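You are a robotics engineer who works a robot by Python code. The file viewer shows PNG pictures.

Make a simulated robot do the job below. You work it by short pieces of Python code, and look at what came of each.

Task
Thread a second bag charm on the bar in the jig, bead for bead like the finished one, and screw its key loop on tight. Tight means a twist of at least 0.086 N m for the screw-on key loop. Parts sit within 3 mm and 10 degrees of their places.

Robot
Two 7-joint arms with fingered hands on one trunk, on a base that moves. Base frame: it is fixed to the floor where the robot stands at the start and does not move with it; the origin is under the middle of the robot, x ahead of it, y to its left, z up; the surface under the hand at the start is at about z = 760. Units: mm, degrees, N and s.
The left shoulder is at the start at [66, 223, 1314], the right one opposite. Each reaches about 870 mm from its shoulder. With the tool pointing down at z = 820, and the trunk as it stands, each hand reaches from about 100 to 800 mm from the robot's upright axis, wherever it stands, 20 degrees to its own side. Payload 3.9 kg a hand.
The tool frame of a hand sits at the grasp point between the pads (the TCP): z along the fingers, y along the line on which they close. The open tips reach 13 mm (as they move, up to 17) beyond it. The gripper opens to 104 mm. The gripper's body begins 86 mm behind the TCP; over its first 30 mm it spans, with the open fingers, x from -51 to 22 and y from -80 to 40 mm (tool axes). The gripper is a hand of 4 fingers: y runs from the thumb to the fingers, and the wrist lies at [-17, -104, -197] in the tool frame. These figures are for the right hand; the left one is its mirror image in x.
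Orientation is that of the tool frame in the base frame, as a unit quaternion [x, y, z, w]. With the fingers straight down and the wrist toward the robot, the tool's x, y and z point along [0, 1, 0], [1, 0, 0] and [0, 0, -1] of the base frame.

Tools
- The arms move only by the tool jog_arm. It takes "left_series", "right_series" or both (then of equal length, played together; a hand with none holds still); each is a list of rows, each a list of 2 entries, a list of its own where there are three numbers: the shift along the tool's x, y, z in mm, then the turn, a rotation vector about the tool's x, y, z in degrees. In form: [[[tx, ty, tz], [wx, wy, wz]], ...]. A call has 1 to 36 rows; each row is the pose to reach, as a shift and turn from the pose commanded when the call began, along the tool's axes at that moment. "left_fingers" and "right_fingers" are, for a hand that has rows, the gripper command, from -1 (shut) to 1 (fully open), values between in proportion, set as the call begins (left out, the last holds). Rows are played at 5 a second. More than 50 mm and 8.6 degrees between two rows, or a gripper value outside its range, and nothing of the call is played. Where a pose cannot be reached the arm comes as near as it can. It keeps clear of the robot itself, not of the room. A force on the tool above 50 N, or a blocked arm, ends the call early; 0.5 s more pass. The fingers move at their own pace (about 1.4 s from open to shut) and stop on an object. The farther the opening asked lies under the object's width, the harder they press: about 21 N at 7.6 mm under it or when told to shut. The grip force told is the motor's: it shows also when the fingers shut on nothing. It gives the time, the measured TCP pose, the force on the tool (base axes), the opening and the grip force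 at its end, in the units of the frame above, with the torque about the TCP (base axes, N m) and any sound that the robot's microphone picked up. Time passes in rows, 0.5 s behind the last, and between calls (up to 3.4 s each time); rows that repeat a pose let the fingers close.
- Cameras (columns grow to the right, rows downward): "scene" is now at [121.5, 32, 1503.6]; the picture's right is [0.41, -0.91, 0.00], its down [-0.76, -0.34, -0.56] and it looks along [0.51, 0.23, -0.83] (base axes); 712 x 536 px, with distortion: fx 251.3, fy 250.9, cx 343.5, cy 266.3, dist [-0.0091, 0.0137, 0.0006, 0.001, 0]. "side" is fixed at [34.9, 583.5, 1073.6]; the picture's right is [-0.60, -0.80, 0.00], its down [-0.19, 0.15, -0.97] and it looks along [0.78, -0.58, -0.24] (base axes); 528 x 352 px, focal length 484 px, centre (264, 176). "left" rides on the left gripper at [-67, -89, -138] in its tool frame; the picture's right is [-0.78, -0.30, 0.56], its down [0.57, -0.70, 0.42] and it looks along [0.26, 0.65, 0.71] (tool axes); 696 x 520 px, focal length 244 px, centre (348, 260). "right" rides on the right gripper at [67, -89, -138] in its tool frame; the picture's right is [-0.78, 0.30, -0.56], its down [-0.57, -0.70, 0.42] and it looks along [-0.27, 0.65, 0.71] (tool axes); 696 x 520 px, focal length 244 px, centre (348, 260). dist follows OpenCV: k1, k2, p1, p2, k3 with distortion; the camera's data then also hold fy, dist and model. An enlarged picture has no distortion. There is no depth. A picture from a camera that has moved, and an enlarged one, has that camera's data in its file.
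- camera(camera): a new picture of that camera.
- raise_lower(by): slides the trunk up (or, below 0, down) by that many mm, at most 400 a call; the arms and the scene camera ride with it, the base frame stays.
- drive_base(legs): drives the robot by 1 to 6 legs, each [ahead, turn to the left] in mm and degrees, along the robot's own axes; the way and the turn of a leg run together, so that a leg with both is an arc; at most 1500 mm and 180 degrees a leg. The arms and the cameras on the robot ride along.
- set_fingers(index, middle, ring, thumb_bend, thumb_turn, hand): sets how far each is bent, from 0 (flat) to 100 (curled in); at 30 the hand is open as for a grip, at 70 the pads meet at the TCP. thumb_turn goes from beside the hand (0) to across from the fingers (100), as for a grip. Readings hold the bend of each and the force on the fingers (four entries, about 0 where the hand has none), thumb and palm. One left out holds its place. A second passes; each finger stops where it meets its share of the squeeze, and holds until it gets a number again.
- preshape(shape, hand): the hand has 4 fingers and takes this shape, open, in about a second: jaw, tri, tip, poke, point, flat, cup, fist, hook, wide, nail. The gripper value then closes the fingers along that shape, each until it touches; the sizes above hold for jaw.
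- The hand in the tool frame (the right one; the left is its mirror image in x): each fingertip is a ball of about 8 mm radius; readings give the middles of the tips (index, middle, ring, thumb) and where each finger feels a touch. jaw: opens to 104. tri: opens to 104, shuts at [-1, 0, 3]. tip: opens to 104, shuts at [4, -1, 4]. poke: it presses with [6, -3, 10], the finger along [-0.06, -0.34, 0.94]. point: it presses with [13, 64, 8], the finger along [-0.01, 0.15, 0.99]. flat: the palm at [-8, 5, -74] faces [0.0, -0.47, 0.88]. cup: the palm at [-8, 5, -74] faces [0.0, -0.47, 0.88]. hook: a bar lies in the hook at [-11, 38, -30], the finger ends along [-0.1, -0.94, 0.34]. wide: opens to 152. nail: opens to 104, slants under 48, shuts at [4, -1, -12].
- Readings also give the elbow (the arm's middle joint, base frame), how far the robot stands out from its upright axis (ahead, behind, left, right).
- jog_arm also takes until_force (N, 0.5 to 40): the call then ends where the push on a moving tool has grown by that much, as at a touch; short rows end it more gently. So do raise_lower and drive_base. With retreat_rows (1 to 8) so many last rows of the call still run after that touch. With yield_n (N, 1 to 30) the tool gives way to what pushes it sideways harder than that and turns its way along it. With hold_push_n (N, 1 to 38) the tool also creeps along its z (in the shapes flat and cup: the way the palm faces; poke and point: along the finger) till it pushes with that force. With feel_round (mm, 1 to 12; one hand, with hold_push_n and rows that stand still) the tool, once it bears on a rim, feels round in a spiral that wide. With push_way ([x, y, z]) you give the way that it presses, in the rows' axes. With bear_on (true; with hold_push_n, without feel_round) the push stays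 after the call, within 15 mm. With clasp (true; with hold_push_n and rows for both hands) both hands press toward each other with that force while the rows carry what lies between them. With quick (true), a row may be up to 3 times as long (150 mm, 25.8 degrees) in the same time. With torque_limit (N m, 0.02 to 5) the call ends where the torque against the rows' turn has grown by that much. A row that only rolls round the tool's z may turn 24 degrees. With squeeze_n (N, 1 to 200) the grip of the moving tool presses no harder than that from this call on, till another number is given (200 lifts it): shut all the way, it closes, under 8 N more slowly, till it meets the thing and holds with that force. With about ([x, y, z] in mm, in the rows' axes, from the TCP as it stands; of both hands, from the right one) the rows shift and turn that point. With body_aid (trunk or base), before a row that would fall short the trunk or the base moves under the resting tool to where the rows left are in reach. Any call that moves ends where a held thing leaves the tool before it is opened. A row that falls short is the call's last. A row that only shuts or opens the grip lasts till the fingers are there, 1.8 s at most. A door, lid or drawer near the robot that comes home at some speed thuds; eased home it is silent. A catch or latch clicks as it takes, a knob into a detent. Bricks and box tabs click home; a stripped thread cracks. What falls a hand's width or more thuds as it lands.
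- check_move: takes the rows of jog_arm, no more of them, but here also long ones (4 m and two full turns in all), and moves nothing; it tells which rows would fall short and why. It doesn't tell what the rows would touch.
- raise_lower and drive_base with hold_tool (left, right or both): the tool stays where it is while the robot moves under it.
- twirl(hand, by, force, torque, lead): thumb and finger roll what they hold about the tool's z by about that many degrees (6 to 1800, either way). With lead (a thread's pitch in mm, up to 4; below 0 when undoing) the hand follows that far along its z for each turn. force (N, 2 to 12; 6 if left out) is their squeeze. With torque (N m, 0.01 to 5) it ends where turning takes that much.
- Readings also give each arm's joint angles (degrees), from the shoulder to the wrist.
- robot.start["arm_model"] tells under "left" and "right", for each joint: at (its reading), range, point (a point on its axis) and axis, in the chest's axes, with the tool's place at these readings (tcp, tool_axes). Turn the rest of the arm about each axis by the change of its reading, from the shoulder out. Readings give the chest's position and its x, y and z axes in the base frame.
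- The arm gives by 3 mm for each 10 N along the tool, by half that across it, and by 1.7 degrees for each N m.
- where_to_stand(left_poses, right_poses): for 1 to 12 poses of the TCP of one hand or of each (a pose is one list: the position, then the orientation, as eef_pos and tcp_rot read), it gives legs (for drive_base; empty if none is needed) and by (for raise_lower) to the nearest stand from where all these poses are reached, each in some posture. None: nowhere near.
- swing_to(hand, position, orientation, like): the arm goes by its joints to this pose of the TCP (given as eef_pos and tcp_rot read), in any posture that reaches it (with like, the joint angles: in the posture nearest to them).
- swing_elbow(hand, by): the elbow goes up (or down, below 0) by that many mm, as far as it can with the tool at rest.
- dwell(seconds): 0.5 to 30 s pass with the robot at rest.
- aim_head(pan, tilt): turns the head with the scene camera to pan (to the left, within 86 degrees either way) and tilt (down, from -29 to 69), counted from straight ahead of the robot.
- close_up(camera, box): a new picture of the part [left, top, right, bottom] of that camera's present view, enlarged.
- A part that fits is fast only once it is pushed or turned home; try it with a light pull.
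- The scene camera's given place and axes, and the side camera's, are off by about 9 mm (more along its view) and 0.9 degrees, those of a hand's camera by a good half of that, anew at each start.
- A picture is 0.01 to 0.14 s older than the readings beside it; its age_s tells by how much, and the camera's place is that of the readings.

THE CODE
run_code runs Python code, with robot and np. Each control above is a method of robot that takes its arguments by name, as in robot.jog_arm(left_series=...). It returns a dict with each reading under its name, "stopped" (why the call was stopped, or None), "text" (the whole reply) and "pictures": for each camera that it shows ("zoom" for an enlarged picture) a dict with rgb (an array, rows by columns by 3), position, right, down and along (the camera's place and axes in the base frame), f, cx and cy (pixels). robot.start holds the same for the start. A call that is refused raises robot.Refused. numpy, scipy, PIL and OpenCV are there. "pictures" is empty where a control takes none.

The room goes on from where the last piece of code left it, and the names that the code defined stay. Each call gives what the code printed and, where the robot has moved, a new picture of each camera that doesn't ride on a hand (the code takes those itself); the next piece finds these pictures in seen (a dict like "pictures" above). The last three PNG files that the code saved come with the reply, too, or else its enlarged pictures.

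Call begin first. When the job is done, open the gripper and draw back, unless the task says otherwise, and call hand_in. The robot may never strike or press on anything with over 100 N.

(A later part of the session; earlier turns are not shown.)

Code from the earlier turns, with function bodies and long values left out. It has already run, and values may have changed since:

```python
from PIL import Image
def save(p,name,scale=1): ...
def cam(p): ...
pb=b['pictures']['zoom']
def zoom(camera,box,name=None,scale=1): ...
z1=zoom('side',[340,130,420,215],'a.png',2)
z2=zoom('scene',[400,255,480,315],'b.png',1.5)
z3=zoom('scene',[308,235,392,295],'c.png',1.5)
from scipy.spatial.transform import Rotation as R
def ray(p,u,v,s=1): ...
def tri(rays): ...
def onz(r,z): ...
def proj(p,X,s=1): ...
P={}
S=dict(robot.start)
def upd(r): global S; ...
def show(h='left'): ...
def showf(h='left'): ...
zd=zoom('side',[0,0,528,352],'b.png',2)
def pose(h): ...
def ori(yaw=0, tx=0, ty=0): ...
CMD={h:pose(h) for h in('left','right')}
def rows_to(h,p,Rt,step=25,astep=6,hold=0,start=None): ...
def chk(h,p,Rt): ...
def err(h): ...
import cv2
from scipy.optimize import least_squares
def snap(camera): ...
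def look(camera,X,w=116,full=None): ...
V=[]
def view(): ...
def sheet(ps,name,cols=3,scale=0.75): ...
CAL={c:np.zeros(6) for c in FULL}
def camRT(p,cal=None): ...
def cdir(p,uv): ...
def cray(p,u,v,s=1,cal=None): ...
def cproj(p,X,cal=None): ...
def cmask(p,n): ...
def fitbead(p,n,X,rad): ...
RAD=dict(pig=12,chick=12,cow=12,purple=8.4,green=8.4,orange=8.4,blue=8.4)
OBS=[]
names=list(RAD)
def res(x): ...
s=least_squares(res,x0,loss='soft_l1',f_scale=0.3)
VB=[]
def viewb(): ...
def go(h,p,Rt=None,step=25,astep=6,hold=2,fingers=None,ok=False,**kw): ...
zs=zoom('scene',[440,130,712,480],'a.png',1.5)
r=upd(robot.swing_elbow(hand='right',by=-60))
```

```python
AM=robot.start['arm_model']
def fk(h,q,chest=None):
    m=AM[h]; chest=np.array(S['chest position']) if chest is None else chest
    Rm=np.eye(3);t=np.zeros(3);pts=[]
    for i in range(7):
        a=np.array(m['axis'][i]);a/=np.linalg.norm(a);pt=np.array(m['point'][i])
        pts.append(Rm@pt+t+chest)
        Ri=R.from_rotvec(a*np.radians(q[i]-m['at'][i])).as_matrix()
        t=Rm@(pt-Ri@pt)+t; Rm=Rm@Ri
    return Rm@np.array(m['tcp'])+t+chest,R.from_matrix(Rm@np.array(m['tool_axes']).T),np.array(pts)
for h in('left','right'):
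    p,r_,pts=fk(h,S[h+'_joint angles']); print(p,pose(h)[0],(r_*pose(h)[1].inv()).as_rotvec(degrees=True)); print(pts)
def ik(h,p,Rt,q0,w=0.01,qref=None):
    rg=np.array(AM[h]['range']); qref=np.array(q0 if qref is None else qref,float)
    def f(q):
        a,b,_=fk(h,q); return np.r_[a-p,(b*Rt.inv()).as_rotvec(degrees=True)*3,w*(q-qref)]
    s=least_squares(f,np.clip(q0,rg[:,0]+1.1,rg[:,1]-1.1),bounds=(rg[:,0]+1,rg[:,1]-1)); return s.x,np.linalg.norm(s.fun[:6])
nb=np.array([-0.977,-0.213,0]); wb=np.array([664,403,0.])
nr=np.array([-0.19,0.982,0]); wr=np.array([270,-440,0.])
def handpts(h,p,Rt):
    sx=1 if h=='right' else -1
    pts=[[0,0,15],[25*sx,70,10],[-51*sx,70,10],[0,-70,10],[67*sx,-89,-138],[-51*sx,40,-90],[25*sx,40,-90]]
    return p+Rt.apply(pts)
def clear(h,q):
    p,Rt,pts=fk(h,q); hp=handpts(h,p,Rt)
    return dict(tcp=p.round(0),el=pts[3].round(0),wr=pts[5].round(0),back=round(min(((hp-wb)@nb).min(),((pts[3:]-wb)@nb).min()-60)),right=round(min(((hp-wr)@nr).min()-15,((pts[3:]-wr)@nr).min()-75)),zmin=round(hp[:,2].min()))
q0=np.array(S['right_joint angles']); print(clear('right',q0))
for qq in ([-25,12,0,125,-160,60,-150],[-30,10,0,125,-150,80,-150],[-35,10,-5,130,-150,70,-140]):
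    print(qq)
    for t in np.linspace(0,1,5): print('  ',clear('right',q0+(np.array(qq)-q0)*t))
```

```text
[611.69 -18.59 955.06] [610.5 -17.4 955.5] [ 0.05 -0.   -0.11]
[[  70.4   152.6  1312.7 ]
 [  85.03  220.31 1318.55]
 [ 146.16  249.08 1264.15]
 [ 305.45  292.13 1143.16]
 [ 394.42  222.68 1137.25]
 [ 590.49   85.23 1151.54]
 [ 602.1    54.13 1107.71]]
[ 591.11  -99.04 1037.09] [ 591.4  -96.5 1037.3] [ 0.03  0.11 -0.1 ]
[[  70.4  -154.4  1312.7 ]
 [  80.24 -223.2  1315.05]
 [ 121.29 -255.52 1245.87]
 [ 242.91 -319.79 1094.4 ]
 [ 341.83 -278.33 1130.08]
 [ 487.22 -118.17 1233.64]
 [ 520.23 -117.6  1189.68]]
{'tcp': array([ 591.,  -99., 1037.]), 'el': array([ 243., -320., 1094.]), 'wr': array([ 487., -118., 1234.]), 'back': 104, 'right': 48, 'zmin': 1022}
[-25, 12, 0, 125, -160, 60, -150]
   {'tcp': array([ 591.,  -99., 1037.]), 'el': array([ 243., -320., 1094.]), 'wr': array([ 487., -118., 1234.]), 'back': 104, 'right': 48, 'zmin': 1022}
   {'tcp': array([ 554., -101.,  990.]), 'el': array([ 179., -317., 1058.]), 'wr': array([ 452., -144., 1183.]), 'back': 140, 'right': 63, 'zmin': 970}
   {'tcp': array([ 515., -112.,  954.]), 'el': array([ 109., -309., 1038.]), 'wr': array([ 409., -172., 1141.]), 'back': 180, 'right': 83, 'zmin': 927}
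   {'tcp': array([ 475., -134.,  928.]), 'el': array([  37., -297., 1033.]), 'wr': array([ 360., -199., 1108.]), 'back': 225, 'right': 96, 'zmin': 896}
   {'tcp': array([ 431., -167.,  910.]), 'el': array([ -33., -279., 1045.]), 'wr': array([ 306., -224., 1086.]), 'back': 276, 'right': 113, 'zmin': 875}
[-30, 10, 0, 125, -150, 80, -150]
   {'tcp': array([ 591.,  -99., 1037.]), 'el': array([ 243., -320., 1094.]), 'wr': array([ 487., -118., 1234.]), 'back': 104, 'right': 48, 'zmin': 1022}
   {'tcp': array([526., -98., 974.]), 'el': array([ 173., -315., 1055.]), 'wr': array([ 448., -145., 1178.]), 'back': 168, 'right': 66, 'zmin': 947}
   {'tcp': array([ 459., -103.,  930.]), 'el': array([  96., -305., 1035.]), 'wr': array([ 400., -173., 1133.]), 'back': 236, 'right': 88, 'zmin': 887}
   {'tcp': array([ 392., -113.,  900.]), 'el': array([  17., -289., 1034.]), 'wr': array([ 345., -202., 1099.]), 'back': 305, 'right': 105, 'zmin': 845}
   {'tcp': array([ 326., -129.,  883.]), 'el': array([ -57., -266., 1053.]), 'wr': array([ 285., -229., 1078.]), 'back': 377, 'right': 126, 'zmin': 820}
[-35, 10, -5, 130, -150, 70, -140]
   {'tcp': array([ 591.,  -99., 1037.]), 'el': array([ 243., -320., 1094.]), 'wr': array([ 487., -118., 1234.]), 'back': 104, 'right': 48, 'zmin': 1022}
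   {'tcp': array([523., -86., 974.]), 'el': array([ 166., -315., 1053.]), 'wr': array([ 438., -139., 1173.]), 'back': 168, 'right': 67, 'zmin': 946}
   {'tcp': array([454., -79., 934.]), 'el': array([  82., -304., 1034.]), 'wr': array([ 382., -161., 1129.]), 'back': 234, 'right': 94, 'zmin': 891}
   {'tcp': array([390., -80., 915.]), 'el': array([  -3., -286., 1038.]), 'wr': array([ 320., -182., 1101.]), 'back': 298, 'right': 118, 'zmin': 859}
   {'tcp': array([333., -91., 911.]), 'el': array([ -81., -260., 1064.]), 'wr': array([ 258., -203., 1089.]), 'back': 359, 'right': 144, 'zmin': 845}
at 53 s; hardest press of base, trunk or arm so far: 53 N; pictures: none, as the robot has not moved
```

```python
for qq in ([-30,10,-8,130,-155,25,-145],[-30,10,-12,135,-160,35,-150],[-30,10,-15,135,-160,45,-150]):
    print(qq)
    for t in np.linspace(0,1,5): print('  ',clear('right',q0+(np.array(qq)-q0)*t))
```

```text
[-30, 10, -8, 130, -155, 25, -145]
   {'tcp': array([ 591.,  -99., 1037.]), 'el': array([ 243., -320., 1094.]), 'wr': array([ 487., -118., 1234.]), 'back': 104, 'right': 48, 'zmin': 1022}
   {'tcp': array([ 561.,  -67., 1002.]), 'el': array([ 173., -314., 1055.]), 'wr': array([ 440., -133., 1178.]), 'back': 126, 'right': 67, 'zmin': 986}
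   {'tcp': array([530., -52., 996.]), 'el': array([  96., -303., 1034.]), 'wr': array([ 387., -148., 1137.]), 'back': 154, 'right': 93, 'zmin': 974}
   {'tcp': array([ 502.,  -62., 1010.]), 'el': array([  17., -286., 1033.]), 'wr': array([ 331., -164., 1111.]), 'back': 189, 'right': 120, 'zmin': 985}
   {'tcp': array([ 473.,  -98., 1039.]), 'el': array([ -57., -262., 1052.]), 'wr': array([ 275., -181., 1099.]), 'back': 232, 'right': 146, 'zmin': 1011}
[-30, 10, -12, 135, -160, 35, -150]
   {'tcp': array([ 591.,  -99., 1037.]), 'el': array([ 243., -320., 1094.]), 'wr': array([ 487., -118., 1234.]), 'back': 104, 'right': 48, 'zmin': 1022}
   {'tcp': array([ 552.,  -65., 1000.]), 'el': array([ 173., -314., 1055.]), 'wr': array([ 434., -126., 1180.]), 'back': 136, 'right': 67, 'zmin': 984}
   {'tcp': array([512., -44., 991.]), 'el': array([  95., -302., 1034.]), 'wr': array([ 377., -135., 1145.]), 'back': 171, 'right': 94, 'zmin': 970}
   {'tcp': array([ 477.,  -42., 1007.]), 'el': array([  17., -284., 1033.]), 'wr': array([ 319., -145., 1127.]), 'back': 207, 'right': 126, 'zmin': 981}
   {'tcp': array([ 448.,  -62., 1038.]), 'el': array([ -58., -260., 1052.]), 'wr': array([ 265., -157., 1123.]), 'back': 244, 'right': 156, 'zmin': 1009}
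[-30, 10, -15, 135, -160, 45, -150]
   {'tcp': array([ 591.,  -99., 1037.]), 'el': array([ 243., -320., 1094.]), 'wr': array([ 487., -118., 1234.]), 'back': 104, 'right': 48, 'zmin': 1022}
   {'tcp': array([541., -65., 992.]), 'el': array([ 173., -314., 1054.]), 'wr': array([ 433., -122., 1178.]), 'back': 146, 'right': 68, 'zmin': 975}
   {'tcp': array([491., -39., 975.]), 'el': array([  95., -301., 1034.]), 'wr': array([ 373., -127., 1142.]), 'back': 189, 'right': 94, 'zmin': 953}
   {'tcp': array([449., -27., 983.]), 'el': array([  16., -283., 1033.]), 'wr': array([ 315., -134., 1125.]), 'back': 228, 'right': 127, 'zmin': 957}
   {'tcp': array([ 417.,  -34., 1008.]), 'el': array([ -58., -259., 1052.]), 'wr': array([ 260., -143., 1124.]), 'back': 263, 'right': 162, 'zmin': 980}
at 53 s; hardest press of base, trunk or arm so far: 53 N; pictures: none, as the robot has not moved
```

```python
CMD['left']=(pose('left')[0],ori(-70))
go('left',[570,170,960],ori(-20)); show()
q0=np.array(S['right_joint angles']); qq=np.array([-28,9,10,128,-155,15,-145.])
path=[q0+(qq-q0)*t for t in np.linspace(0,1,6)[1:]]
for q in path: print(clear('right',q))
for q in path:
    p,Rt,_=fk('right',q)
    r=upd(robot.swing_to(hand='right',position=p.tolist(),orientation=Rt.as_quat().tolist(),like=q.tolist()))
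    print(r['stopped'],S['right_joint angles'],S['right_elbow'],S['stands out'],'leant' in r['text'])
    if r['stopped'] or S['stands out'][3]>410: break
CMD['right']=pose('right')
```

```text
left pos [570.4, 171.6, 957.9] q [0.82, 0.572, 0.0, -0.001] F [-0.3, -0.1, -1.3] T [0.0, 0.0, -0.01] open 41.1 gf 0.1 stopped None
{'tcp': array([ 590.,  -90., 1026.]), 'el': array([ 190., -316., 1063.]), 'wr': array([ 460., -147., 1199.]), 'back': 103, 'right': 61, 'zmin': 1008}
{'tcp': array([ 586., -104., 1029.]), 'el': array([ 132., -310., 1042.]), 'wr': array([ 427., -179., 1167.]), 'back': 112, 'right': 76, 'zmin': 1003}
{'tcp': array([ 575., -141., 1041.]), 'el': array([  71., -299., 1032.]), 'wr': array([ 388., -212., 1140.]), 'back': 136, 'right': 83, 'zmin': 1009}
{'tcp': array([ 553., -198., 1059.]), 'el': array([  10., -285., 1035.]), 'wr': array([ 343., -244., 1119.]), 'back': 180, 'right': 80, 'zmin': 1022}
{'tcp': array([ 515., -264., 1084.]), 'el': array([ -48., -268., 1049.]), 'wr': array([ 293., -273., 1105.]), 'back': 245, 'right': 28, 'zmin': 1041}
None [19.6, 27.7, -14.1, 108.2, -157.2, 72.2, -145.3] [200.4, -340.5, 1082.0] [664.0, 235.0, 475.0, 416.0] False
at 57 s; hardest press of base, trunk or arm so far: 53 N; pictures: scene, side
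```

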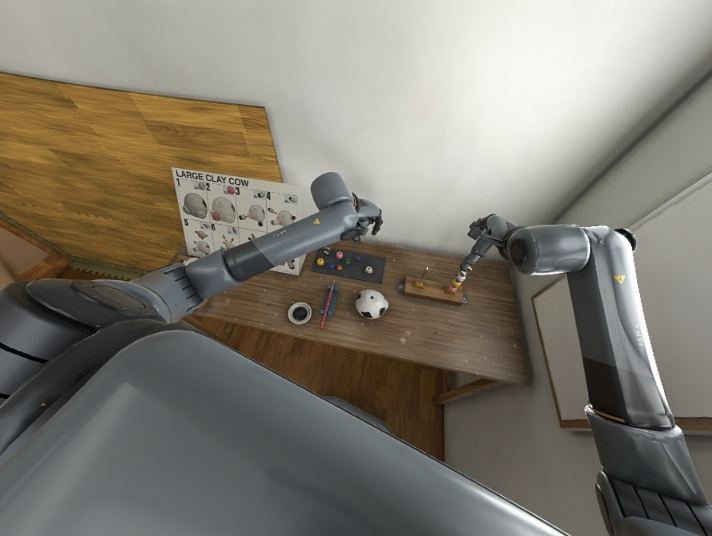

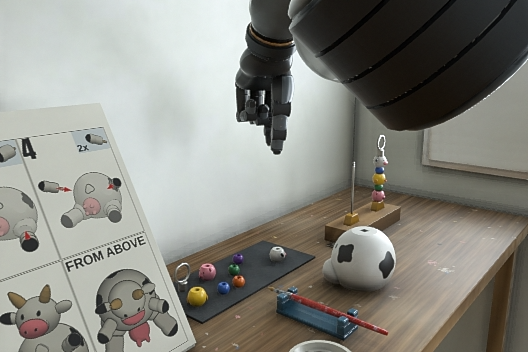

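```python
q0=np.array(S['right_joint angles']); qq=np.array([-30,12,3,130,-150,15,-140.])
path=[q0+(qq-q0)*t for t in np.linspace(0,1,5)[1:]]
for q in path: print(clear('right',q))
for q in path:
    if clear('right',q)['right']<45: print('halt');break
    p,Rt,_=fk('right',q)
    r=upd(robot.swing_to(hand='right',position=p.tolist(),orientation=Rt.as_quat().tolist(),like=q.tolist()))
    print(r['stopped'],S['right_joint angles'],S['right_elbow'],S['stands out'],'leant' in r['text'])
    if r['stopped'] or S['stands out'][3]>422: break
CMD['right']=pose('right'); show('right')
```

```text
{'tcp': array([ 571.,  -82., 1027.]), 'el': array([ 137., -333., 1053.]), 'wr': array([ 420., -169., 1165.]), 'back': 121, 'right': 55, 'zmin': 1003}
{'tcp': array([ 553.,  -97., 1041.]), 'el': array([  71., -319., 1039.]), 'wr': array([ 376., -193., 1139.]), 'back': 147, 'right': 76, 'zmin': 1012}
{'tcp': array([ 530., -138., 1063.]), 'el': array([   4., -300., 1040.]), 'wr': array([ 330., -217., 1120.]), 'back': 186, 'right': 94, 'zmin': 1032}
{'tcp': array([ 498., -196., 1090.]), 'el': array([ -59., -277., 1056.]), 'wr': array([ 280., -240., 1109.]), 'back': 243, 'right': 90, 'zmin': 1057}
None [8.3, 28.2, -11.8, 114.0, -154.1, 57.0, -140.1] [144.2, -353.3, 1059.3] [642.0, 235.0, 475.0, 425.0] False
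right pos [571.2, -83.0, 1027.5] q [0.706, 0.658, 0.251, -0.076] F [0.4, -0.5, 0.6] T [0.01, 0.0, 0.0] open 103.7 gf 0.0 stopped None
at 59 s; hardest press of base, trunk or arm so far: 53 N; pictures: scene, side
```

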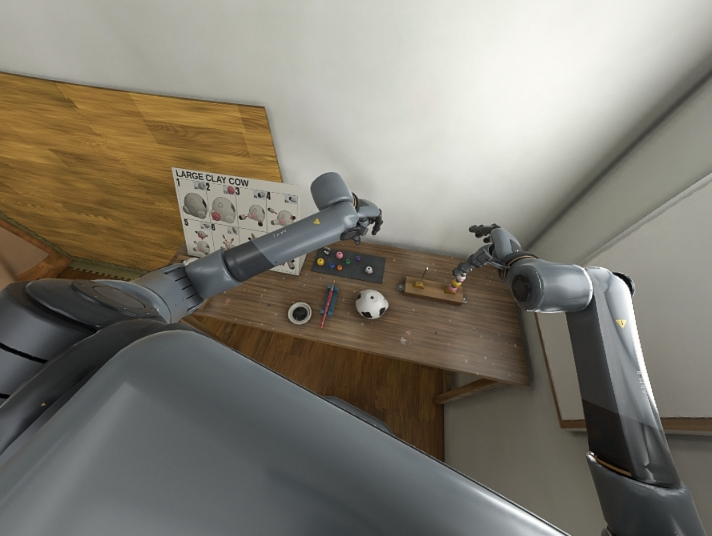

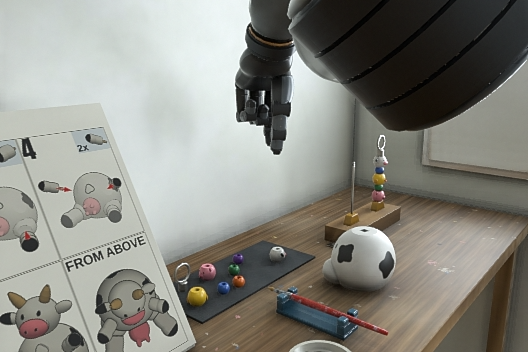

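```python
for q in path[1:]:
    p,Rt,_=fk('right',q)
    r=upd(robot.swing_to(hand='right',position=p.tolist(),orientation=Rt.as_quat().tolist(),like=q.tolist()))
    c=clear('right',S['right_joint angles'])
    print(r['stopped'],S['right_joint angles'],S['right_elbow'],S['stands out'],'leant' in r['text'],c)
    if r['stopped'] or c['right']<35: break
CMD['right']=pose('right'); show('right')
```

```text
None [-4.6, 24.2, -6.9, 119.4, -153.5, 42.3, -138.0] [77.2, -339.7, 1043.1] [620.0, 235.0, 474.0, 408.0] False {'tcp': array([ 552., -100., 1040.]), 'el': array([  75., -339., 1046.]), 'wr': array([ 376., -196., 1137.]), 'back': 148, 'right': 61, 'zmin': 1012}
None [-17.3, 18.1, -1.5, 125.1, -153.2, 29.4, -138.0] [7.7, -311.4, 1044.3] [620.0, 235.0, 474.0, 373.0] False {'tcp': array([ 532., -139., 1063.]), 'el': array([   8., -310., 1043.]), 'wr': array([ 331., -218., 1121.]), 'back': 185, 'right': 85, 'zmin': 1032}
None [-29.9, 12.6, 3.3, 130.5, -151.7, 15.6, -137.7] [-57.4, -281.1, 1055.9] [620.0, 235.0, 474.0, 344.0] False {'tcp': array([ 499., -197., 1090.]), 'el': array([ -57., -280., 1056.]), 'wr': array([ 281., -241., 1110.]), 'back': 242, 'right': 89, 'zmin': 1057}
right pos [500.9, -196.4, 1089.2] q [0.72, 0.423, 0.55, -0.034] F [0.0, -0.1, 0.8] T [0.01, -0.02, -0.01] open 103.7 gf 0.1 stopped None
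at 62 s; hardest press of base, trunk or arm so far: 53 N; pictures: scene, side
```

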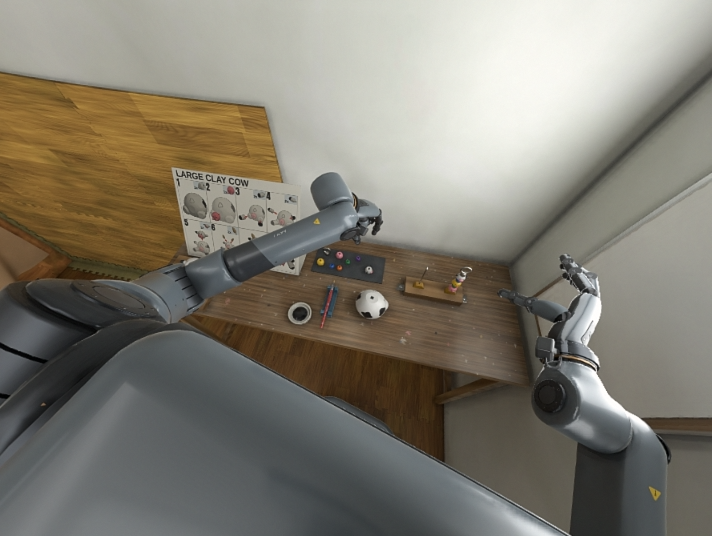

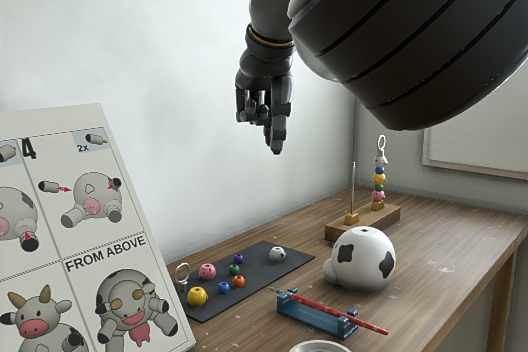

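```python
upd(robot.preshape(shape='fist',hand='right'))
tipuv=[(339,265),(334,266),(341,258),(337,257)]; botuv=[(501,461),(559,385),(554,380),(529,389)]
print(tri([cray(v[0],*u) for v,u in zip(VB,tipuv)])); print(tri([cray(v[0],*u) for v,u in zip(VB,botuv)]))
# joint fit with per-view pose noise and a level mat
c1=[(456,253),(1125-696,208),(456,767-520),(1055-696,703-520)]; c2=[(326,376),(1076-696,382),(329,881-520),(1137-696,875-520)]
PT=[('tip',i+6,VB[i][0],tipuv[i]) for i in range(4)]+[('bot',i+6,VB[i][0],botuv[i]) for i in range(4)]+[('c1',i+6,VB[i][1],c1[i]) for i in range(4)]+[('c2',i+6,VB[i][1],c2[i]) for i in range(4)]
pn=['tip','bot','c1','c2']
def res(x):
    cal=x[:6]; XY=x[6:20].reshape(-1,2); zz=x[20:22]; rad=x[22:24]; Q=x[24:36].reshape(-1,3); E=x[36:].reshape(-1,6); out=[]
    for i,p,n,a,ang,q in OBS:
        k=int(RAD[n]<10); o,M=camRT(p,cal+E[i]); v=(np.r_[XY[names.index(n)],zz[k]]-o)@M
        w=1/0.1 if k else 1/0.25
        out+=list((v-a*(v@a))*w); out.append((np.linalg.norm(v)*np.sin(ang)-rad[k])*w*0.5)
    for n,i,p,uv in PT:
        out+=list((cproj(p,Q[pn.index(n)],cal+E[i])-uv)/1.5)
    out+=list((Q[0,:2]-Q[1,:2])/0.5)+[(Q[2,2]-Q[3,2])/0.2]
    out+=list(cal[:3]/5)+list(cal[3:]/0.6)+list((E/np.array([.3,.3,.3,.08,.08,.08])).ravel())
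    return np.array(out)
x0=np.r_[CAL['left'],np.concatenate([P[n][:2] for n in names]),777,772,11.8,8.4,585,-20,896,585,-20,802,580,-35,790,575,-5,790,np.zeros(60)]
s=least_squares(res,x0,loss='soft_l1')
print('cal',s.x[:6],'z',s.x[20:22],'rad',s.x[22:24]); print(s.x[24:36].reshape(-1,3)); print(dict(zip(names,s.x[6:20].reshape(-1,2).round(1).tolist()))); print(s.x[36:].reshape(-1,6)); print(np.sqrt(np.mean(s.fun**2)))
```

```text
(array([585.26, -17.76, 897.66]), [0.94, 1.11, 0.83, 2.07])
(array([585.07, -19.77, 806.72]), [0.54, 0.84, 0.8, 0.64])
cal [-0.11 -0.01 -2.66  0.19 -0.07  0.08] z [776.59 772.24] rad [11.95  8.5 ]
[[585.03 -19.43 898.35]
 [585.1  -19.3  804.99]
 [581.65 -37.89 788.26]
 [573.83  -4.3  788.24]]
{'pig': [594.9, 269.0], 'chick': [541.1, 316.7], 'cow': [581.0, 150.9], 'purple': [611.9, 204.1], 'green': [583.3, 231.4], 'orange': [548.5, 246.6], 'blue': [544.9, 274.2]}
[[ 0.1  -0.17 -0.02  0.1   0.05  0.02]
 [-0.69  0.04 -0.15  0.01 -0.13  0.01]
 [ 0.26  0.12  0.03 -0.06  0.05 -0.05]
 [-0.04  0.2   0.02 -0.05 -0.01  0.03]
 [-0.05  0.06 -0.04 -0.03 -0.02 -0.01]
 [-0.06 -0.04  0.15  0.01 -0.02  0.02]
 [-0.22 -0.24  0.05  0.06 -0.06 -0.01]
 [ 0.18 -0.33  0.07  0.09  0.02  0.  ]
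 [-0.05  0.08 -0.05 -0.04  0.01 -0.  ]
 [ 0.3   0.17 -0.07 -0.04  0.07 -0.01]]
0.42220816027713026
at 64 s; hardest press of base, trunk or arm so far: 53 N; pictures: scene, side
```

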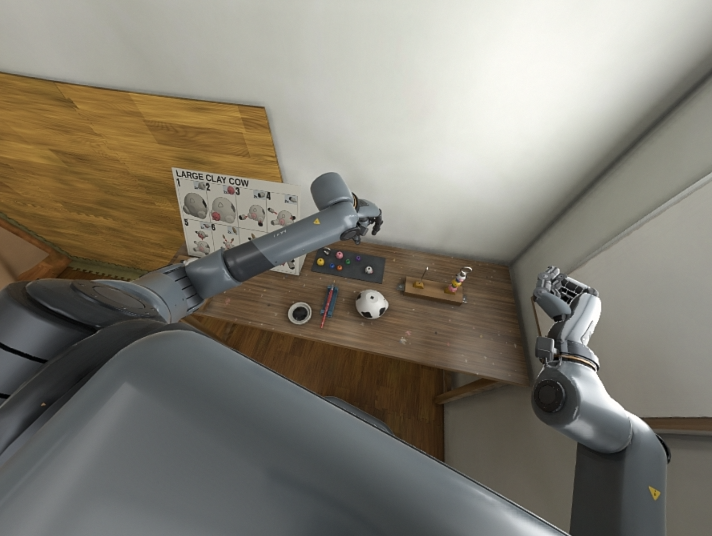

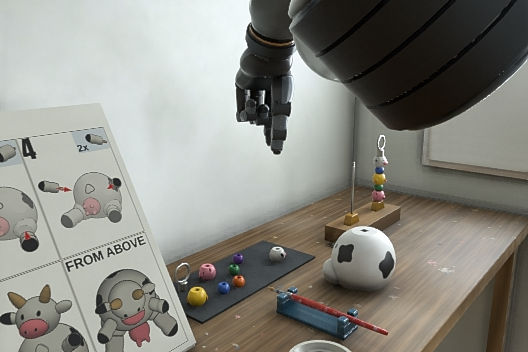

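```python
CAL['left']=s.x[:6].copy()
for k,n in enumerate(names): P[n]=np.r_[s.x[6+2*k:8+2*k],s.x[20+int(RAD[n]<10)]]
P['tip']=s.x[24:27].copy(); P['barbot']=s.x[27:30].copy(); RAD.update(purple=8.5,green=8.5,orange=8.5,blue=8.5)
def calfixed(c,pb_,extra):
    ob=[(n,fitbead(pb_,n,P0[n],RAD[n])) for n in names]; ob=[(n,r) for n,r in ob if r and r[2]>0.55]
    def f(cal):
        o,M=camRT(pb_,cal); out=[]
        for n,r in ob:
            v=(P[n]-o)@M; out+=list((v-r[0]*(v@r[0]))/0.25)
        for p,uv,X,sc in extra:
            o,d=cray(p,*uv,sc,cal); v=X-o; out+=list((v-d*(v@d))/0.3)
        return np.r_[out,cal[:3]/8,cal[3:]/0.9]
    s=least_squares(f,np.zeros(6),loss='soft_l1'); print(c,len(ob),s.x,s.fun.round(1)); CAL[c]=s.x
P0=P
calfixed('side',pb,[(z1,(310,264),P['tip'],2),(z1,(294,694),P['barbot'],2)])
calfixed('scene',z3,[(z2,(356,169),P['tip'],1.5),(z2,(251,385),P['barbot'],1.5)])
def ortho(p,c,z,half=20,n=400):
    # picture warped onto the level plane z; up = +x, left = +y
    g=np.linspace(half,-half,n); X,Y=np.meshgrid(g,g,indexing='ij')
    uv=cproj(p,np.c_[c[0]+X.ravel(),c[1]+Y.ravel(),np.full(n*n,z)]).astype(np.float32)
    im=cv2.remap(np.asarray(p['rgb']).astype(np.uint8),uv[:,0].reshape(n,n),uv[:,1].reshape(n,n),cv2.INTER_CUBIC)
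    cv2.drawMarker(im,(n//2,n//2),(0,255,255),cv2.MARKER_CROSS,14,1); return im
sheet([ortho(V[2][0],P['pig'],786.5),ortho(V[5][0],P['pig'],786.5),ortho(V[2][1],P['cow'],781),ortho(V[5][1],P['cow'],781),ortho(V[5][2],P['chick'],776),ortho(V[3][2],P['chick'],776)],'a.png',3,1)
for n,(s1,s2) in dict(fcow=((528,263),(805,292)),fchick=((521,407),(749,371)),fpig=((511,548),(692,442)),floop=((545,42),(878,163)),cownose=((580,274),(805,346)),beak=((582,419),(748,431))).items():
    P[n],e=tri([cray(z1,*s1,2),cray(z2,*s2,1.5)]); print(n,P[n],e)
print([onz(cray(z2,*uv,1.5),788) for uv in [(78,290),(822,420),(831,637),(61,497)]])
```

```text
side 5 [-5.43 -5.28 -4.28 -0.23  0.38  0.65] [-0.1 -1.1  0.2  2.3  0.2 -0.1  0.2  0.   0.  -0.1  1.2 -0.2 -0.7 -0.1 -0.   0.1 -0.   0.2  0.4  0.3 -0.  -0.7 -0.7 -0.5 -0.3  0.4  0.7]
scene 7 [ 7.49 -0.52 -1.23 -0.31 -0.88 -0.91] [ 0.2  0.3  0.   1.  -0.6  0.1  0.   1.9 -0.   0.2 -0.1 -0.  -0.4 -0.3  0.  -0.9  0.2 -0.  -0.3  0.1 -0.  -0.1 -0.8 -0.   0.9  0.8  0.6  0.9 -0.1 -0.2 -0.3
 -1.  -1. ]
fcow [ 608.1  -116.88  880.8 ] [0.3, 0.3]
fchick [ 608.07 -117.19  847.05] [0.14, 0.14]
fpig [ 607.93 -116.24  813.65] [0.01, 0.01]
floop [ 604.25 -112.84  932.63] [1.21, 1.21]
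cownose [ 595.33 -119.64  879.94] [0.04, 0.04]
beak [ 592.89 -120.13  846.74] [0.03, 0.03]
[array([604.03,  25.91, 788.  ]), array([ 645.38, -148.72,  788.  ]), array([ 587.7, -161.8,  788. ]), array([546.51,  11.96, 788.  ])]
at 64 s; hardest press of base, trunk or arm so far: 53 N; pictures: a.png
```

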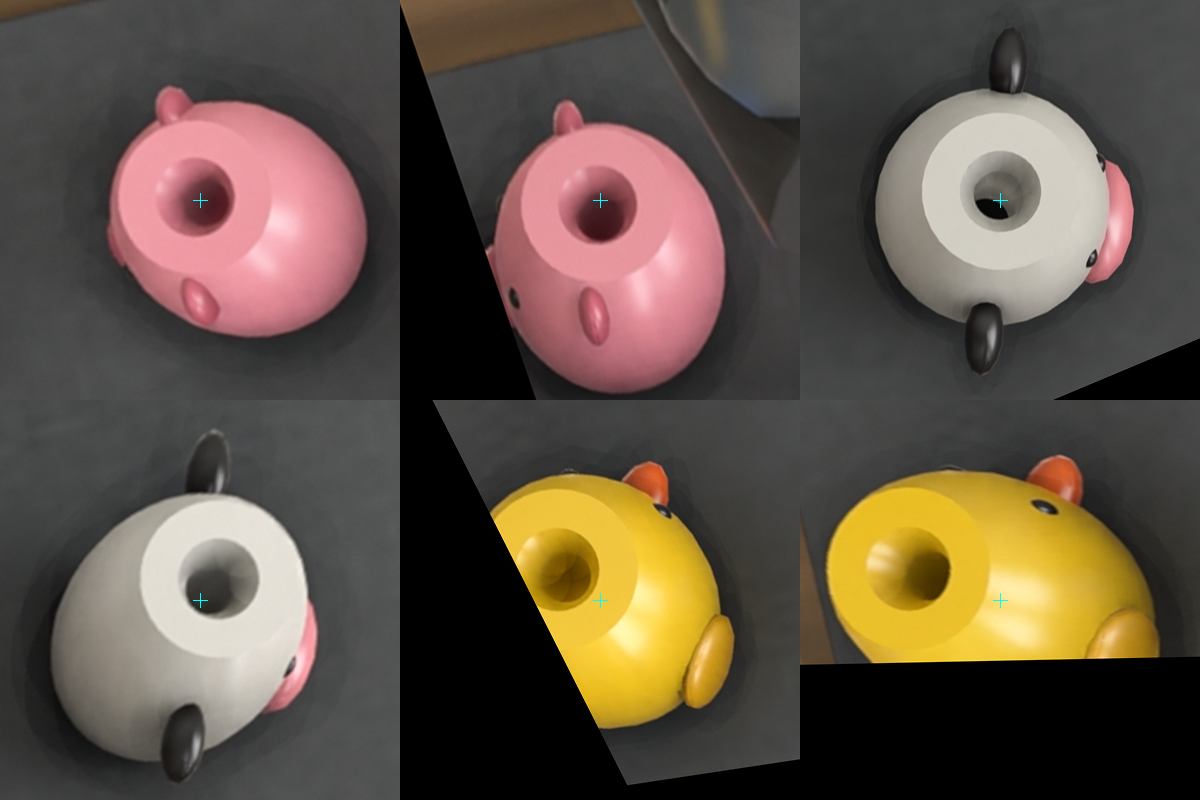

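```python
PC=np.array([-4.5,-1.0,3.3])
def tcp_for(X,Rt,pc_=None): return np.array(X,float)-Rt.apply(PC if pc_ is None else pc_)
def settle(h,p,Rt=None,tol=0.35,n=3,**kw):
    # nudge the command till the measured pose is at p
    Rt=CMD[h][1] if Rt is None else Rt
    for i in range(n):
        e=np.array(p)-pose(h)[0]
        if np.linalg.norm(e)<tol: break
        go(h,CMD[h][0]+e,Rt,hold=2,**kw)
    return np.array(p)-pose(h)[0]
def tips(h='left'):
    p,r=pose(h); return p+r.apply(S[h+'_fingertips'])
def annot(p,balls=(),lines=()):
    im=np.ascontiguousarray(np.asarray(p['rgb']).astype(np.uint8)).copy(); o,M=camRT(p)
    for X,rad in balls:
        X=np.array(X,float); d=(X-o)/np.linalg.norm(X-o); a=np.cross(d,[0,0,1.]);a/=np.linalg.norm(a);b=np.cross(d,a)
        t=np.linspace(0,2*np.pi,60)[:,None]; uv=cproj(p,X+rad*(a*np.cos(t)+b*np.sin(t)))
        cv2.polylines(im,[(uv*16).astype(np.int32)],True,(0,255,255),1,cv2.LINE_AA,4)
    for A,B in lines:
        uv=cproj(p,np.array([A,B],float)); cv2.polylines(im,[(uv*16).astype(np.int32)],False,(255,0,0),1,cv2.LINE_AA,4)
    return im
Rt=ori(-8)
go('left',tcp_for(P['pig']+[0,0,90],Rt),Rt,fingers=-0.3)
go('left',tcp_for(P['pig']+[0,0,32],Rt),Rt,step=15); print(settle('left',tcp_for(P['pig']+[0,0,32],Rt))); show(); showf()
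T=tips(); a=look('left',P['pig']+[0,0,20],140); b=look('side',P['pig']+[0,10,30],130)
B=[(T[0],8),(T[3],8),(P['pig'],12),(T[1],8),(T[2],8)]
Image.fromarray(annot(a,B)).resize((1044,780)).save('a.png'); Image.fromarray(annot(b,B)).resize((1056,704)).save('b.png')
```

```text
[-1.16  2.34  0.59]
left pos [597.7, 271.0, 811.3] q [0.755, 0.656, 0.002, 0.001] F [-0.5, -0.3, 0.4] T [0.03, -0.01, 0.0] open 36.1 gf 0.0 stopped None
left tip open 36.1 bend [57.0, 93.0, 95.0, 57.0, 100.0] tips [[-9.0, 25.6, 4.6], [10.5, -3.0, -45.0], [29.8, -8.3, -54.2], [0.3, -26.8, 2.2]] ff [0.0, 0.0, 0.1, 0.0, 0.0, 0.0]
at 69 s; hardest press of base, trunk or arm so far: 53 N; pictures: scene, side, a.png, b.png
```

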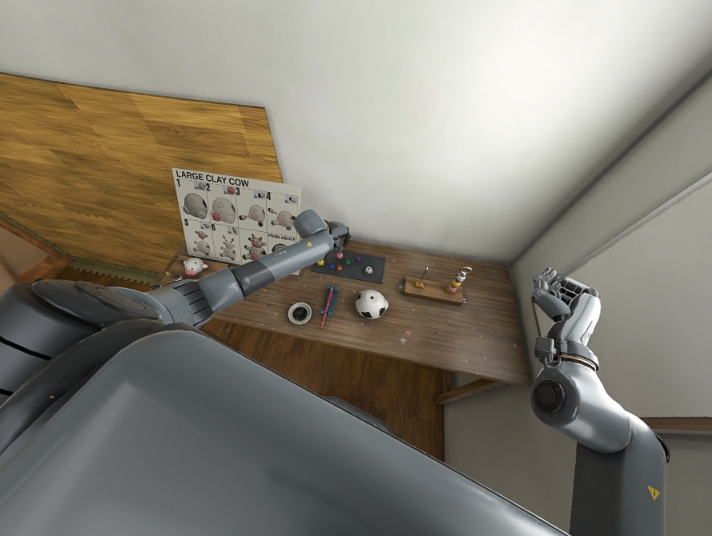

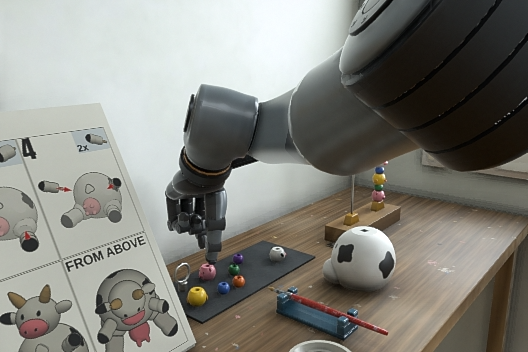

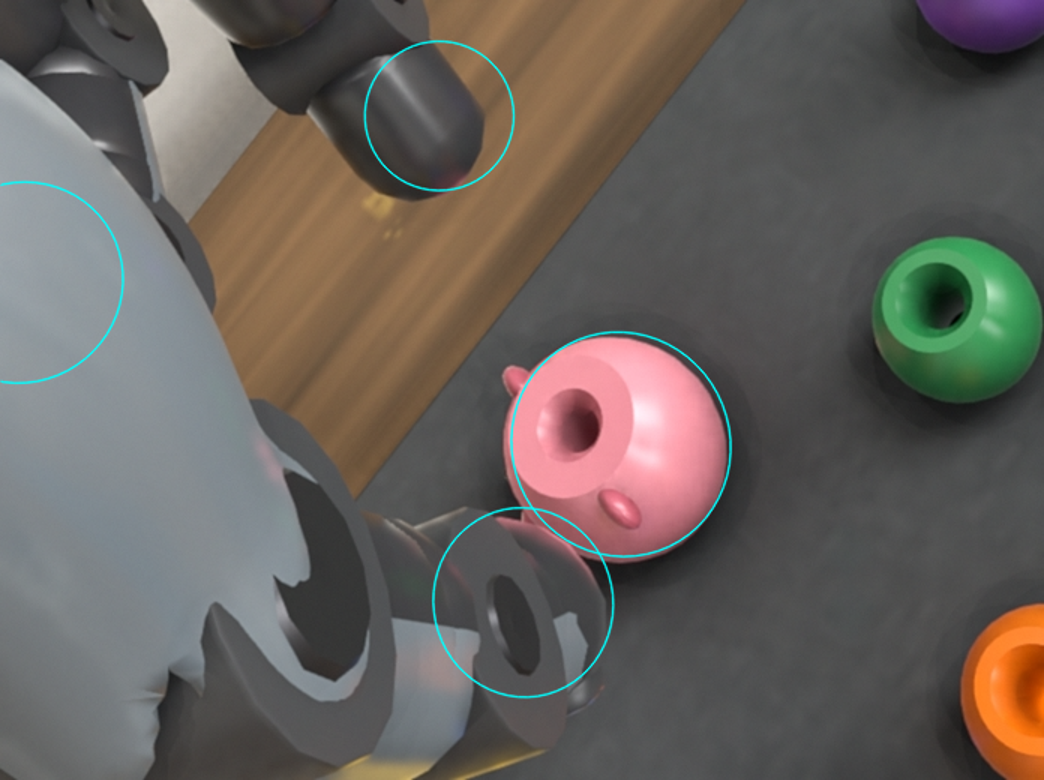

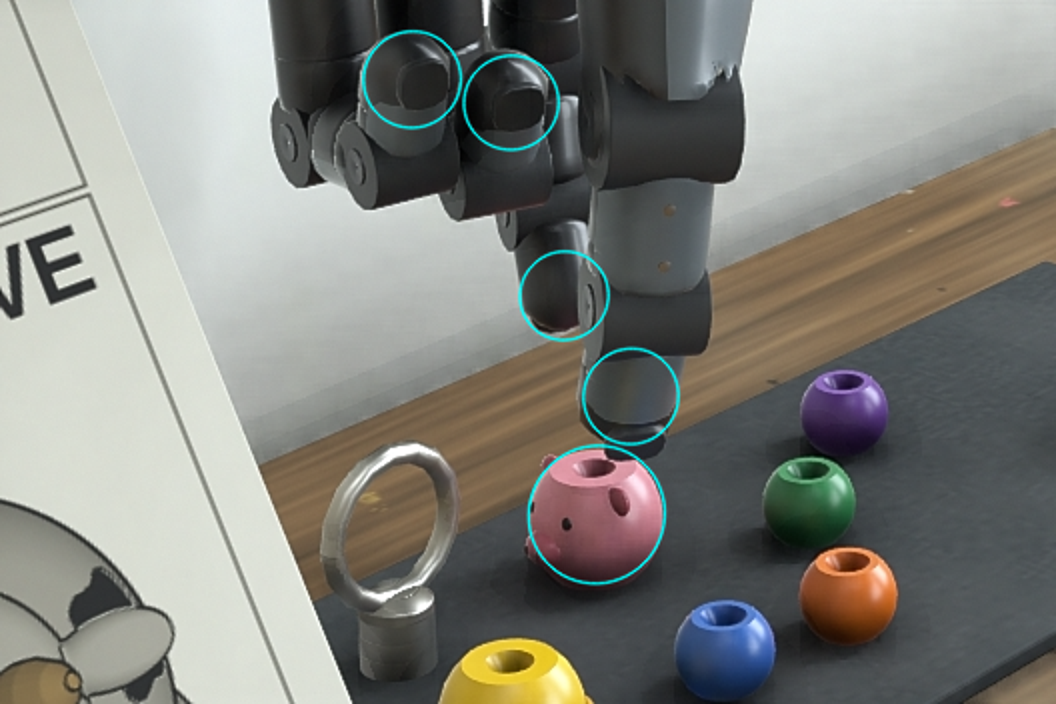

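```python
tgt=tcp_for(P['pig']+[0,0,32],Rt)
print('cmd',CMD['left'][0]-tgt,'meas',pose('left')[0]-tgt)
for i in range(2):
    upd(robot.dwell(seconds=1)); print('dwell',pose('left')[0]-tgt,S['left_joint angles'],S['chest position'])
for d in ([0,0,0],[0,0,0],[0,1,0],[0,1,0],[0,1,0],[0,-1,0],[0,-1,0],[1,0,0],[1,0,0],[-1,0,0],[-1,0,0],[0,0,1],[0,0,1],[0,0,-1],[0,0,-1]):
    go('left',CMD['left'][0]+d,hold=3); print(d,'cmd',CMD['left'][0]-tgt,'meas',pose('left')[0]-tgt,S['left_joint angles'],S['chest position'])
```

```text
cmd [ 2.03 -3.87 -0.14] meas [ 1.16 -2.34 -0.59]
dwell [ 1.16 -2.24 -0.69] [13.2, 35.9, -31.9, 84.1, 22.8, -43.6, 25.4] [0.1, -0.9, 1312.6]
dwell [ 1.16 -2.14 -0.69] [13.2, 35.9, -32.0, 84.1, 22.8, -43.6, 25.4] [0.1, -0.8, 1312.6]
[0, 0, 0] cmd [ 2.03 -3.87 -0.14] meas [ 1.16 -2.24 -0.69] [13.2, 35.9, -31.9, 84.1, 22.8, -43.6, 25.4] [-0.0, -0.8, 1312.6]
[0, 0, 0] cmd [ 2.03 -3.87 -0.14] meas [ 1.16 -2.24 -0.69] [13.2, 35.9, -31.9, 84.1, 22.8, -43.6, 25.4] [-0.0, -0.8, 1312.6]
[0, 1, 0] cmd [ 2.03 -2.87 -0.14] meas [ 1.96  0.26 -1.29] [13.3, 36.0, -31.9, 83.9, 23.0, -43.5, 25.2] [-0.0, -0.9, 1312.6]
[0, 1, 0] cmd [ 2.03 -1.87 -0.14] meas [ 1.36  0.76 -1.19] [13.2, 36.1, -31.9, 83.9, 23.2, -43.4, 25.1] [0.1, -0.9, 1312.6]
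[0, 1, 0] cmd [ 2.03 -0.87 -0.14] meas [ 2.16  2.16 -0.39] [13.3, 36.2, -31.9, 83.7, 23.4, -43.3, 24.9] [-0.0, -0.9, 1312.6]
[0, -1, 0] cmd [ 2.03 -1.87 -0.14] meas [ 1.46  1.26 -0.59] [13.3, 36.1, -31.9, 83.9, 23.2, -43.4, 25.1] [0.1, -0.8, 1312.6]
[0, -1, 0] cmd [ 2.03 -2.87 -0.14] meas [ 1.46  1.26 -0.59] [13.3, 36.1, -31.9, 83.8, 23.2, -43.4, 25.1] [-0.0, -0.9, 1312.6]
[1, 0, 0] cmd [ 3.03 -2.87 -0.14] meas [ 3.16 -0.04 -1.19] [13.6, 35.9, -32.0, 83.5, 23.2, -43.3, 25.0] [-0.0, -0.8, 1312.6]
[1, 0, 0] cmd [ 4.03 -2.87 -0.14] meas [ 3.16 -0.04 -1.19] [13.6, 35.9, -31.9, 83.5, 23.2, -43.3, 25.0] [0.1, -0.8, 1312.6]
[-1, 0, 0] cmd [ 3.03 -2.87 -0.14] meas [ 3.16 -0.04 -1.19] [13.6, 35.9, -31.9, 83.5, 23.2, -43.3, 25.0] [-0.0, -0.8, 1312.6]
[-1, 0, 0] cmd [ 2.03 -2.87 -0.14] meas [ 2.36  0.86 -1.19] [13.4, 35.9, -31.9, 83.7, 23.1, -43.4, 25.1] [0.1, -0.8, 1312.6]
[0, 0, 1] cmd [ 2.03 -2.87  0.86] meas [ 0.96 -0.74  0.21] [13.3, 36.0, -31.9, 84.1, 23.0, -43.6, 25.2] [0.1, -0.8, 1312.6]
[0, 0, 1] cmd [ 2.03 -2.87  1.86] meas [ 1.36 -0.54  1.51] [13.3, 36.1, -31.8, 84.3, 23.1, -43.8, 25.2] [0.1, -0.8, 1312.6]
[0, 0, -1] cmd [ 2.03 -2.87  0.86] meas [ 0.46 -0.54  0.81] [13.2, 36.0, -31.8, 84.3, 22.9, -43.7, 25.3] [0.1, -0.8, 1312.6]
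[0, 0, -1] cmd [ 2.03 -2.87 -0.14] meas [ 0.36 -0.84 -0.99] [13.2, 35.9, -31.9, 84.0, 22.9, -43.5, 25.3] [-0.0, -0.8, 1312.6]
at 85 s; hardest press of base, trunk or arm so far: 53 N; pictures: scene, side
```

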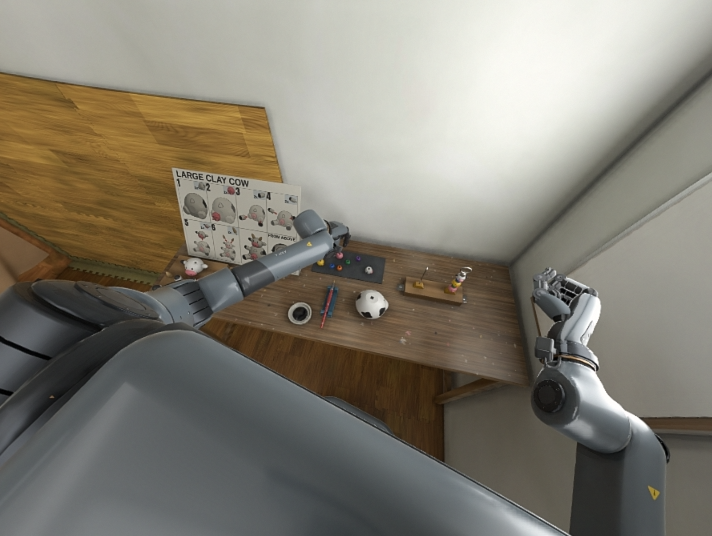

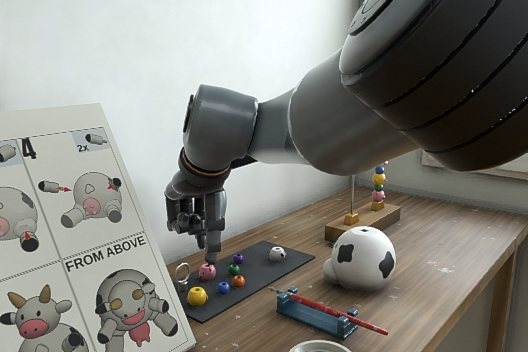

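```python
print('pig top',tri([cray(a,570,425,1.5),cray(b,594,468,2)]))
print('green top',tri([cray(a,931,299,1.5),cray(b,808,468,2)]))
print('mat corner',tri([cray(pb,323,54),cray(z3,980,315,1.5)]),tri([cray(pb,496,106),cray(z3,932,641,1.5)]),tri([cray(pb,123,323),cray(z3,32,480,1.5)]))
print('loop top',tri([cray(b,405,443,2),cray(z3,232,187,1.5)]),'cap top',tri([cray(b,397,600,2),cray(z3,237,248,1.5)]))
# camera in the tool frame, averaged
Ms=[];os_=[]
for v in V+VB:
    p=v[0]; o,M=camRT(p); hp,hr=p['hand']; os_.append(hr.inv().apply(o-hp)); Ms.append(hr.inv()*R.from_matrix(M))
CO=np.mean(os_,0); CM=R.concatenate(Ms).mean(); print(CO,np.std(os_,0),CM.as_matrix())
print('poster',tri([cray(dict(zs0,cam='scene'),604,106,1.5),cray(dict(zd,cam='side'),200,206,2)]) if 'zs0' in globals() else '')
zs0=dict(position=[121.4,32,1503.6],right=z3['right'],down=z3['down'],along=z3['along'],f=775.8,cx=537.3,cy=320.1,cam='scene'); zd['cam']='side'
print('poster top',tri([cray(zs0,604,106,1.5),cray(zd,200,206,2)])); print('poster bot',tri([cray(zs0,599,521,1.5),cray(zd,391,692,2)]))
bb=look('side',P['pig']+[-20,-10,0],88); save(bb,'b.png',2.5)
```

```text
pig top (array([594.65, 269.71, 785.98]), [0.44, 0.44])
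green top (array([583.14, 232.15, 779.23]), [0.37, 0.37])
mat corner (array([663.05, 117.3 , 764.5 ]), [0.18, 0.18]) (array([557.62,  92.19, 764.37]), [0.22, 0.22]) (array([499.76, 333.57, 764.56]), [0.02, 0.02])
loop top (array([584.  , 312.24, 807.07]), [1.15, 1.15]) cap top (array([585.57, 313.75, 777.68]), [0.23, 0.23])
[ -67.1  -90.6 -140.8] [0.83 0.45 0.78] [[-0.77  0.57  0.26]
 [-0.3  -0.7   0.65]
 [ 0.56  0.43  0.71]]
poster 
poster top (array([ 610.05,  396.88, 1025.67]), [1.29, 1.29])
poster bot (array([467.89, 362.55, 761.44]), [1.22, 1.22])
at 85 s; hardest press of base, trunk or arm so far: 53 N; pictures: b.png
```

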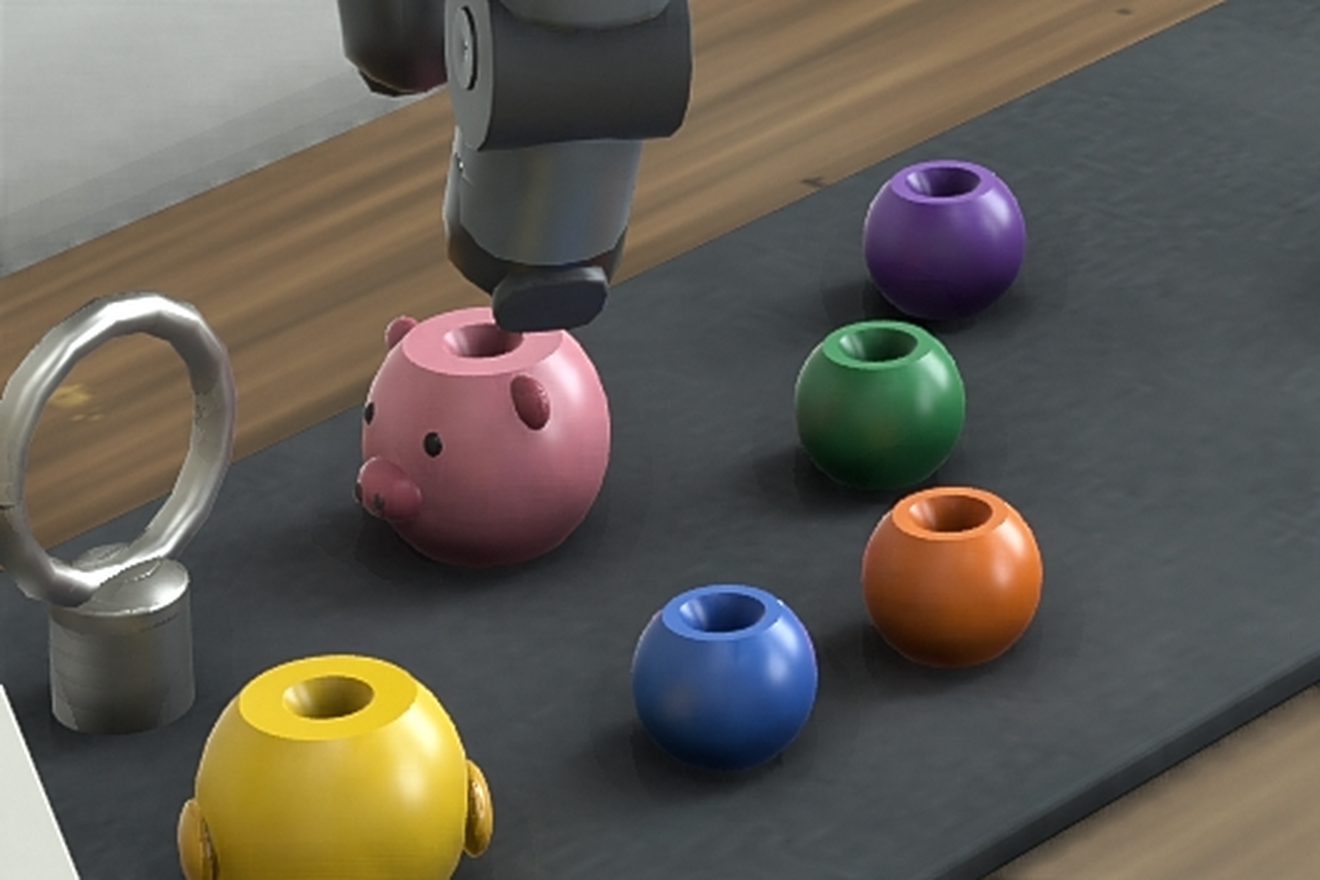

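```python
P['pig']=np.array([594.7,269.4,776.0])
def campose(p):
    o,M=camRT(p); r=R.from_matrix(M)*CM.inv(); return o-r.apply(CO),r
def meas():
    f=snap('left'); f['cam']='left'; return campose(f)
def servo(p,Rt=None,tol=0.6,n=3,gain=0.7,**kw):
    Rt=CMD['left'][1] if Rt is None else Rt
    for i in range(n+1):
        m=(meas()[0]+pose('left')[0])/2; e=np.array(p)-m
        if np.linalg.norm(e)<tol or i==n: break
        go('left',CMD['left'][0]+gain*e,Rt,hold=3,**kw)
    return e
def report(X,rad,name=None,w=120,ws=100):
    T=tips(); a=look('left',X,w); b=look('side',X+np.array([0,0,8]),ws)
    B=[(T[0],8),(T[3],8),(X,rad)]
    Image.fromarray(annot(a,B)).resize((1044,780),Image.LANCZOS).save('a.png'); Image.fromarray(annot(b,B)).resize((1056,704),Image.LANCZOS).save('b.png')
    return a,b
PC=np.array([-4.0,-1.0,3.3])
print(meas()[0]-pose('left')[0])
tgt=tcp_for(P['pig']+[0,0,20],Rt); go('left',CMD['left'][0]+[0,0,-12]); print(servo(tgt)); print(meas()[0]-pose('left')[0])
go('left',CMD['left'][0]+[0,0,-18],step=5,until_force=3); show()
tgt=tcp_for(P['pig']+[0,0,0.7],Rt); print(servo(tgt)); show(); print(meas()[0]-pose('left')[0],S.get('left_mean force'))
a,b=report(P['pig'],12)
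```

```text
[0.43 0.53 1.61]
[-0.07  0.27 -0.46]
[-0.76  0.31  0.13]
left pos [596.5, 273.4, 781.4] q [0.755, 0.656, 0.002, 0.001] F [0.0, -0.6, 0.9] T [0.01, 0.01, -0.01] open 36.1 gf 0.1 stopped None
[ 0.29 -0.49 -0.01]
left pos [596.5, 273.5, 778.4] q [0.756, 0.655, 0.002, 0.001] F [-0.1, 0.3, -0.7] T [-0.01, 0.0, 0.03] open 36.1 gf 0.3 stopped None
[-1.09  0.42  3.22] [-0.53, -0.09, 0.29]
at 92 s; hardest press of base, trunk or arm so far: 53 N; pictures: scene, side, a.png, b.png
```

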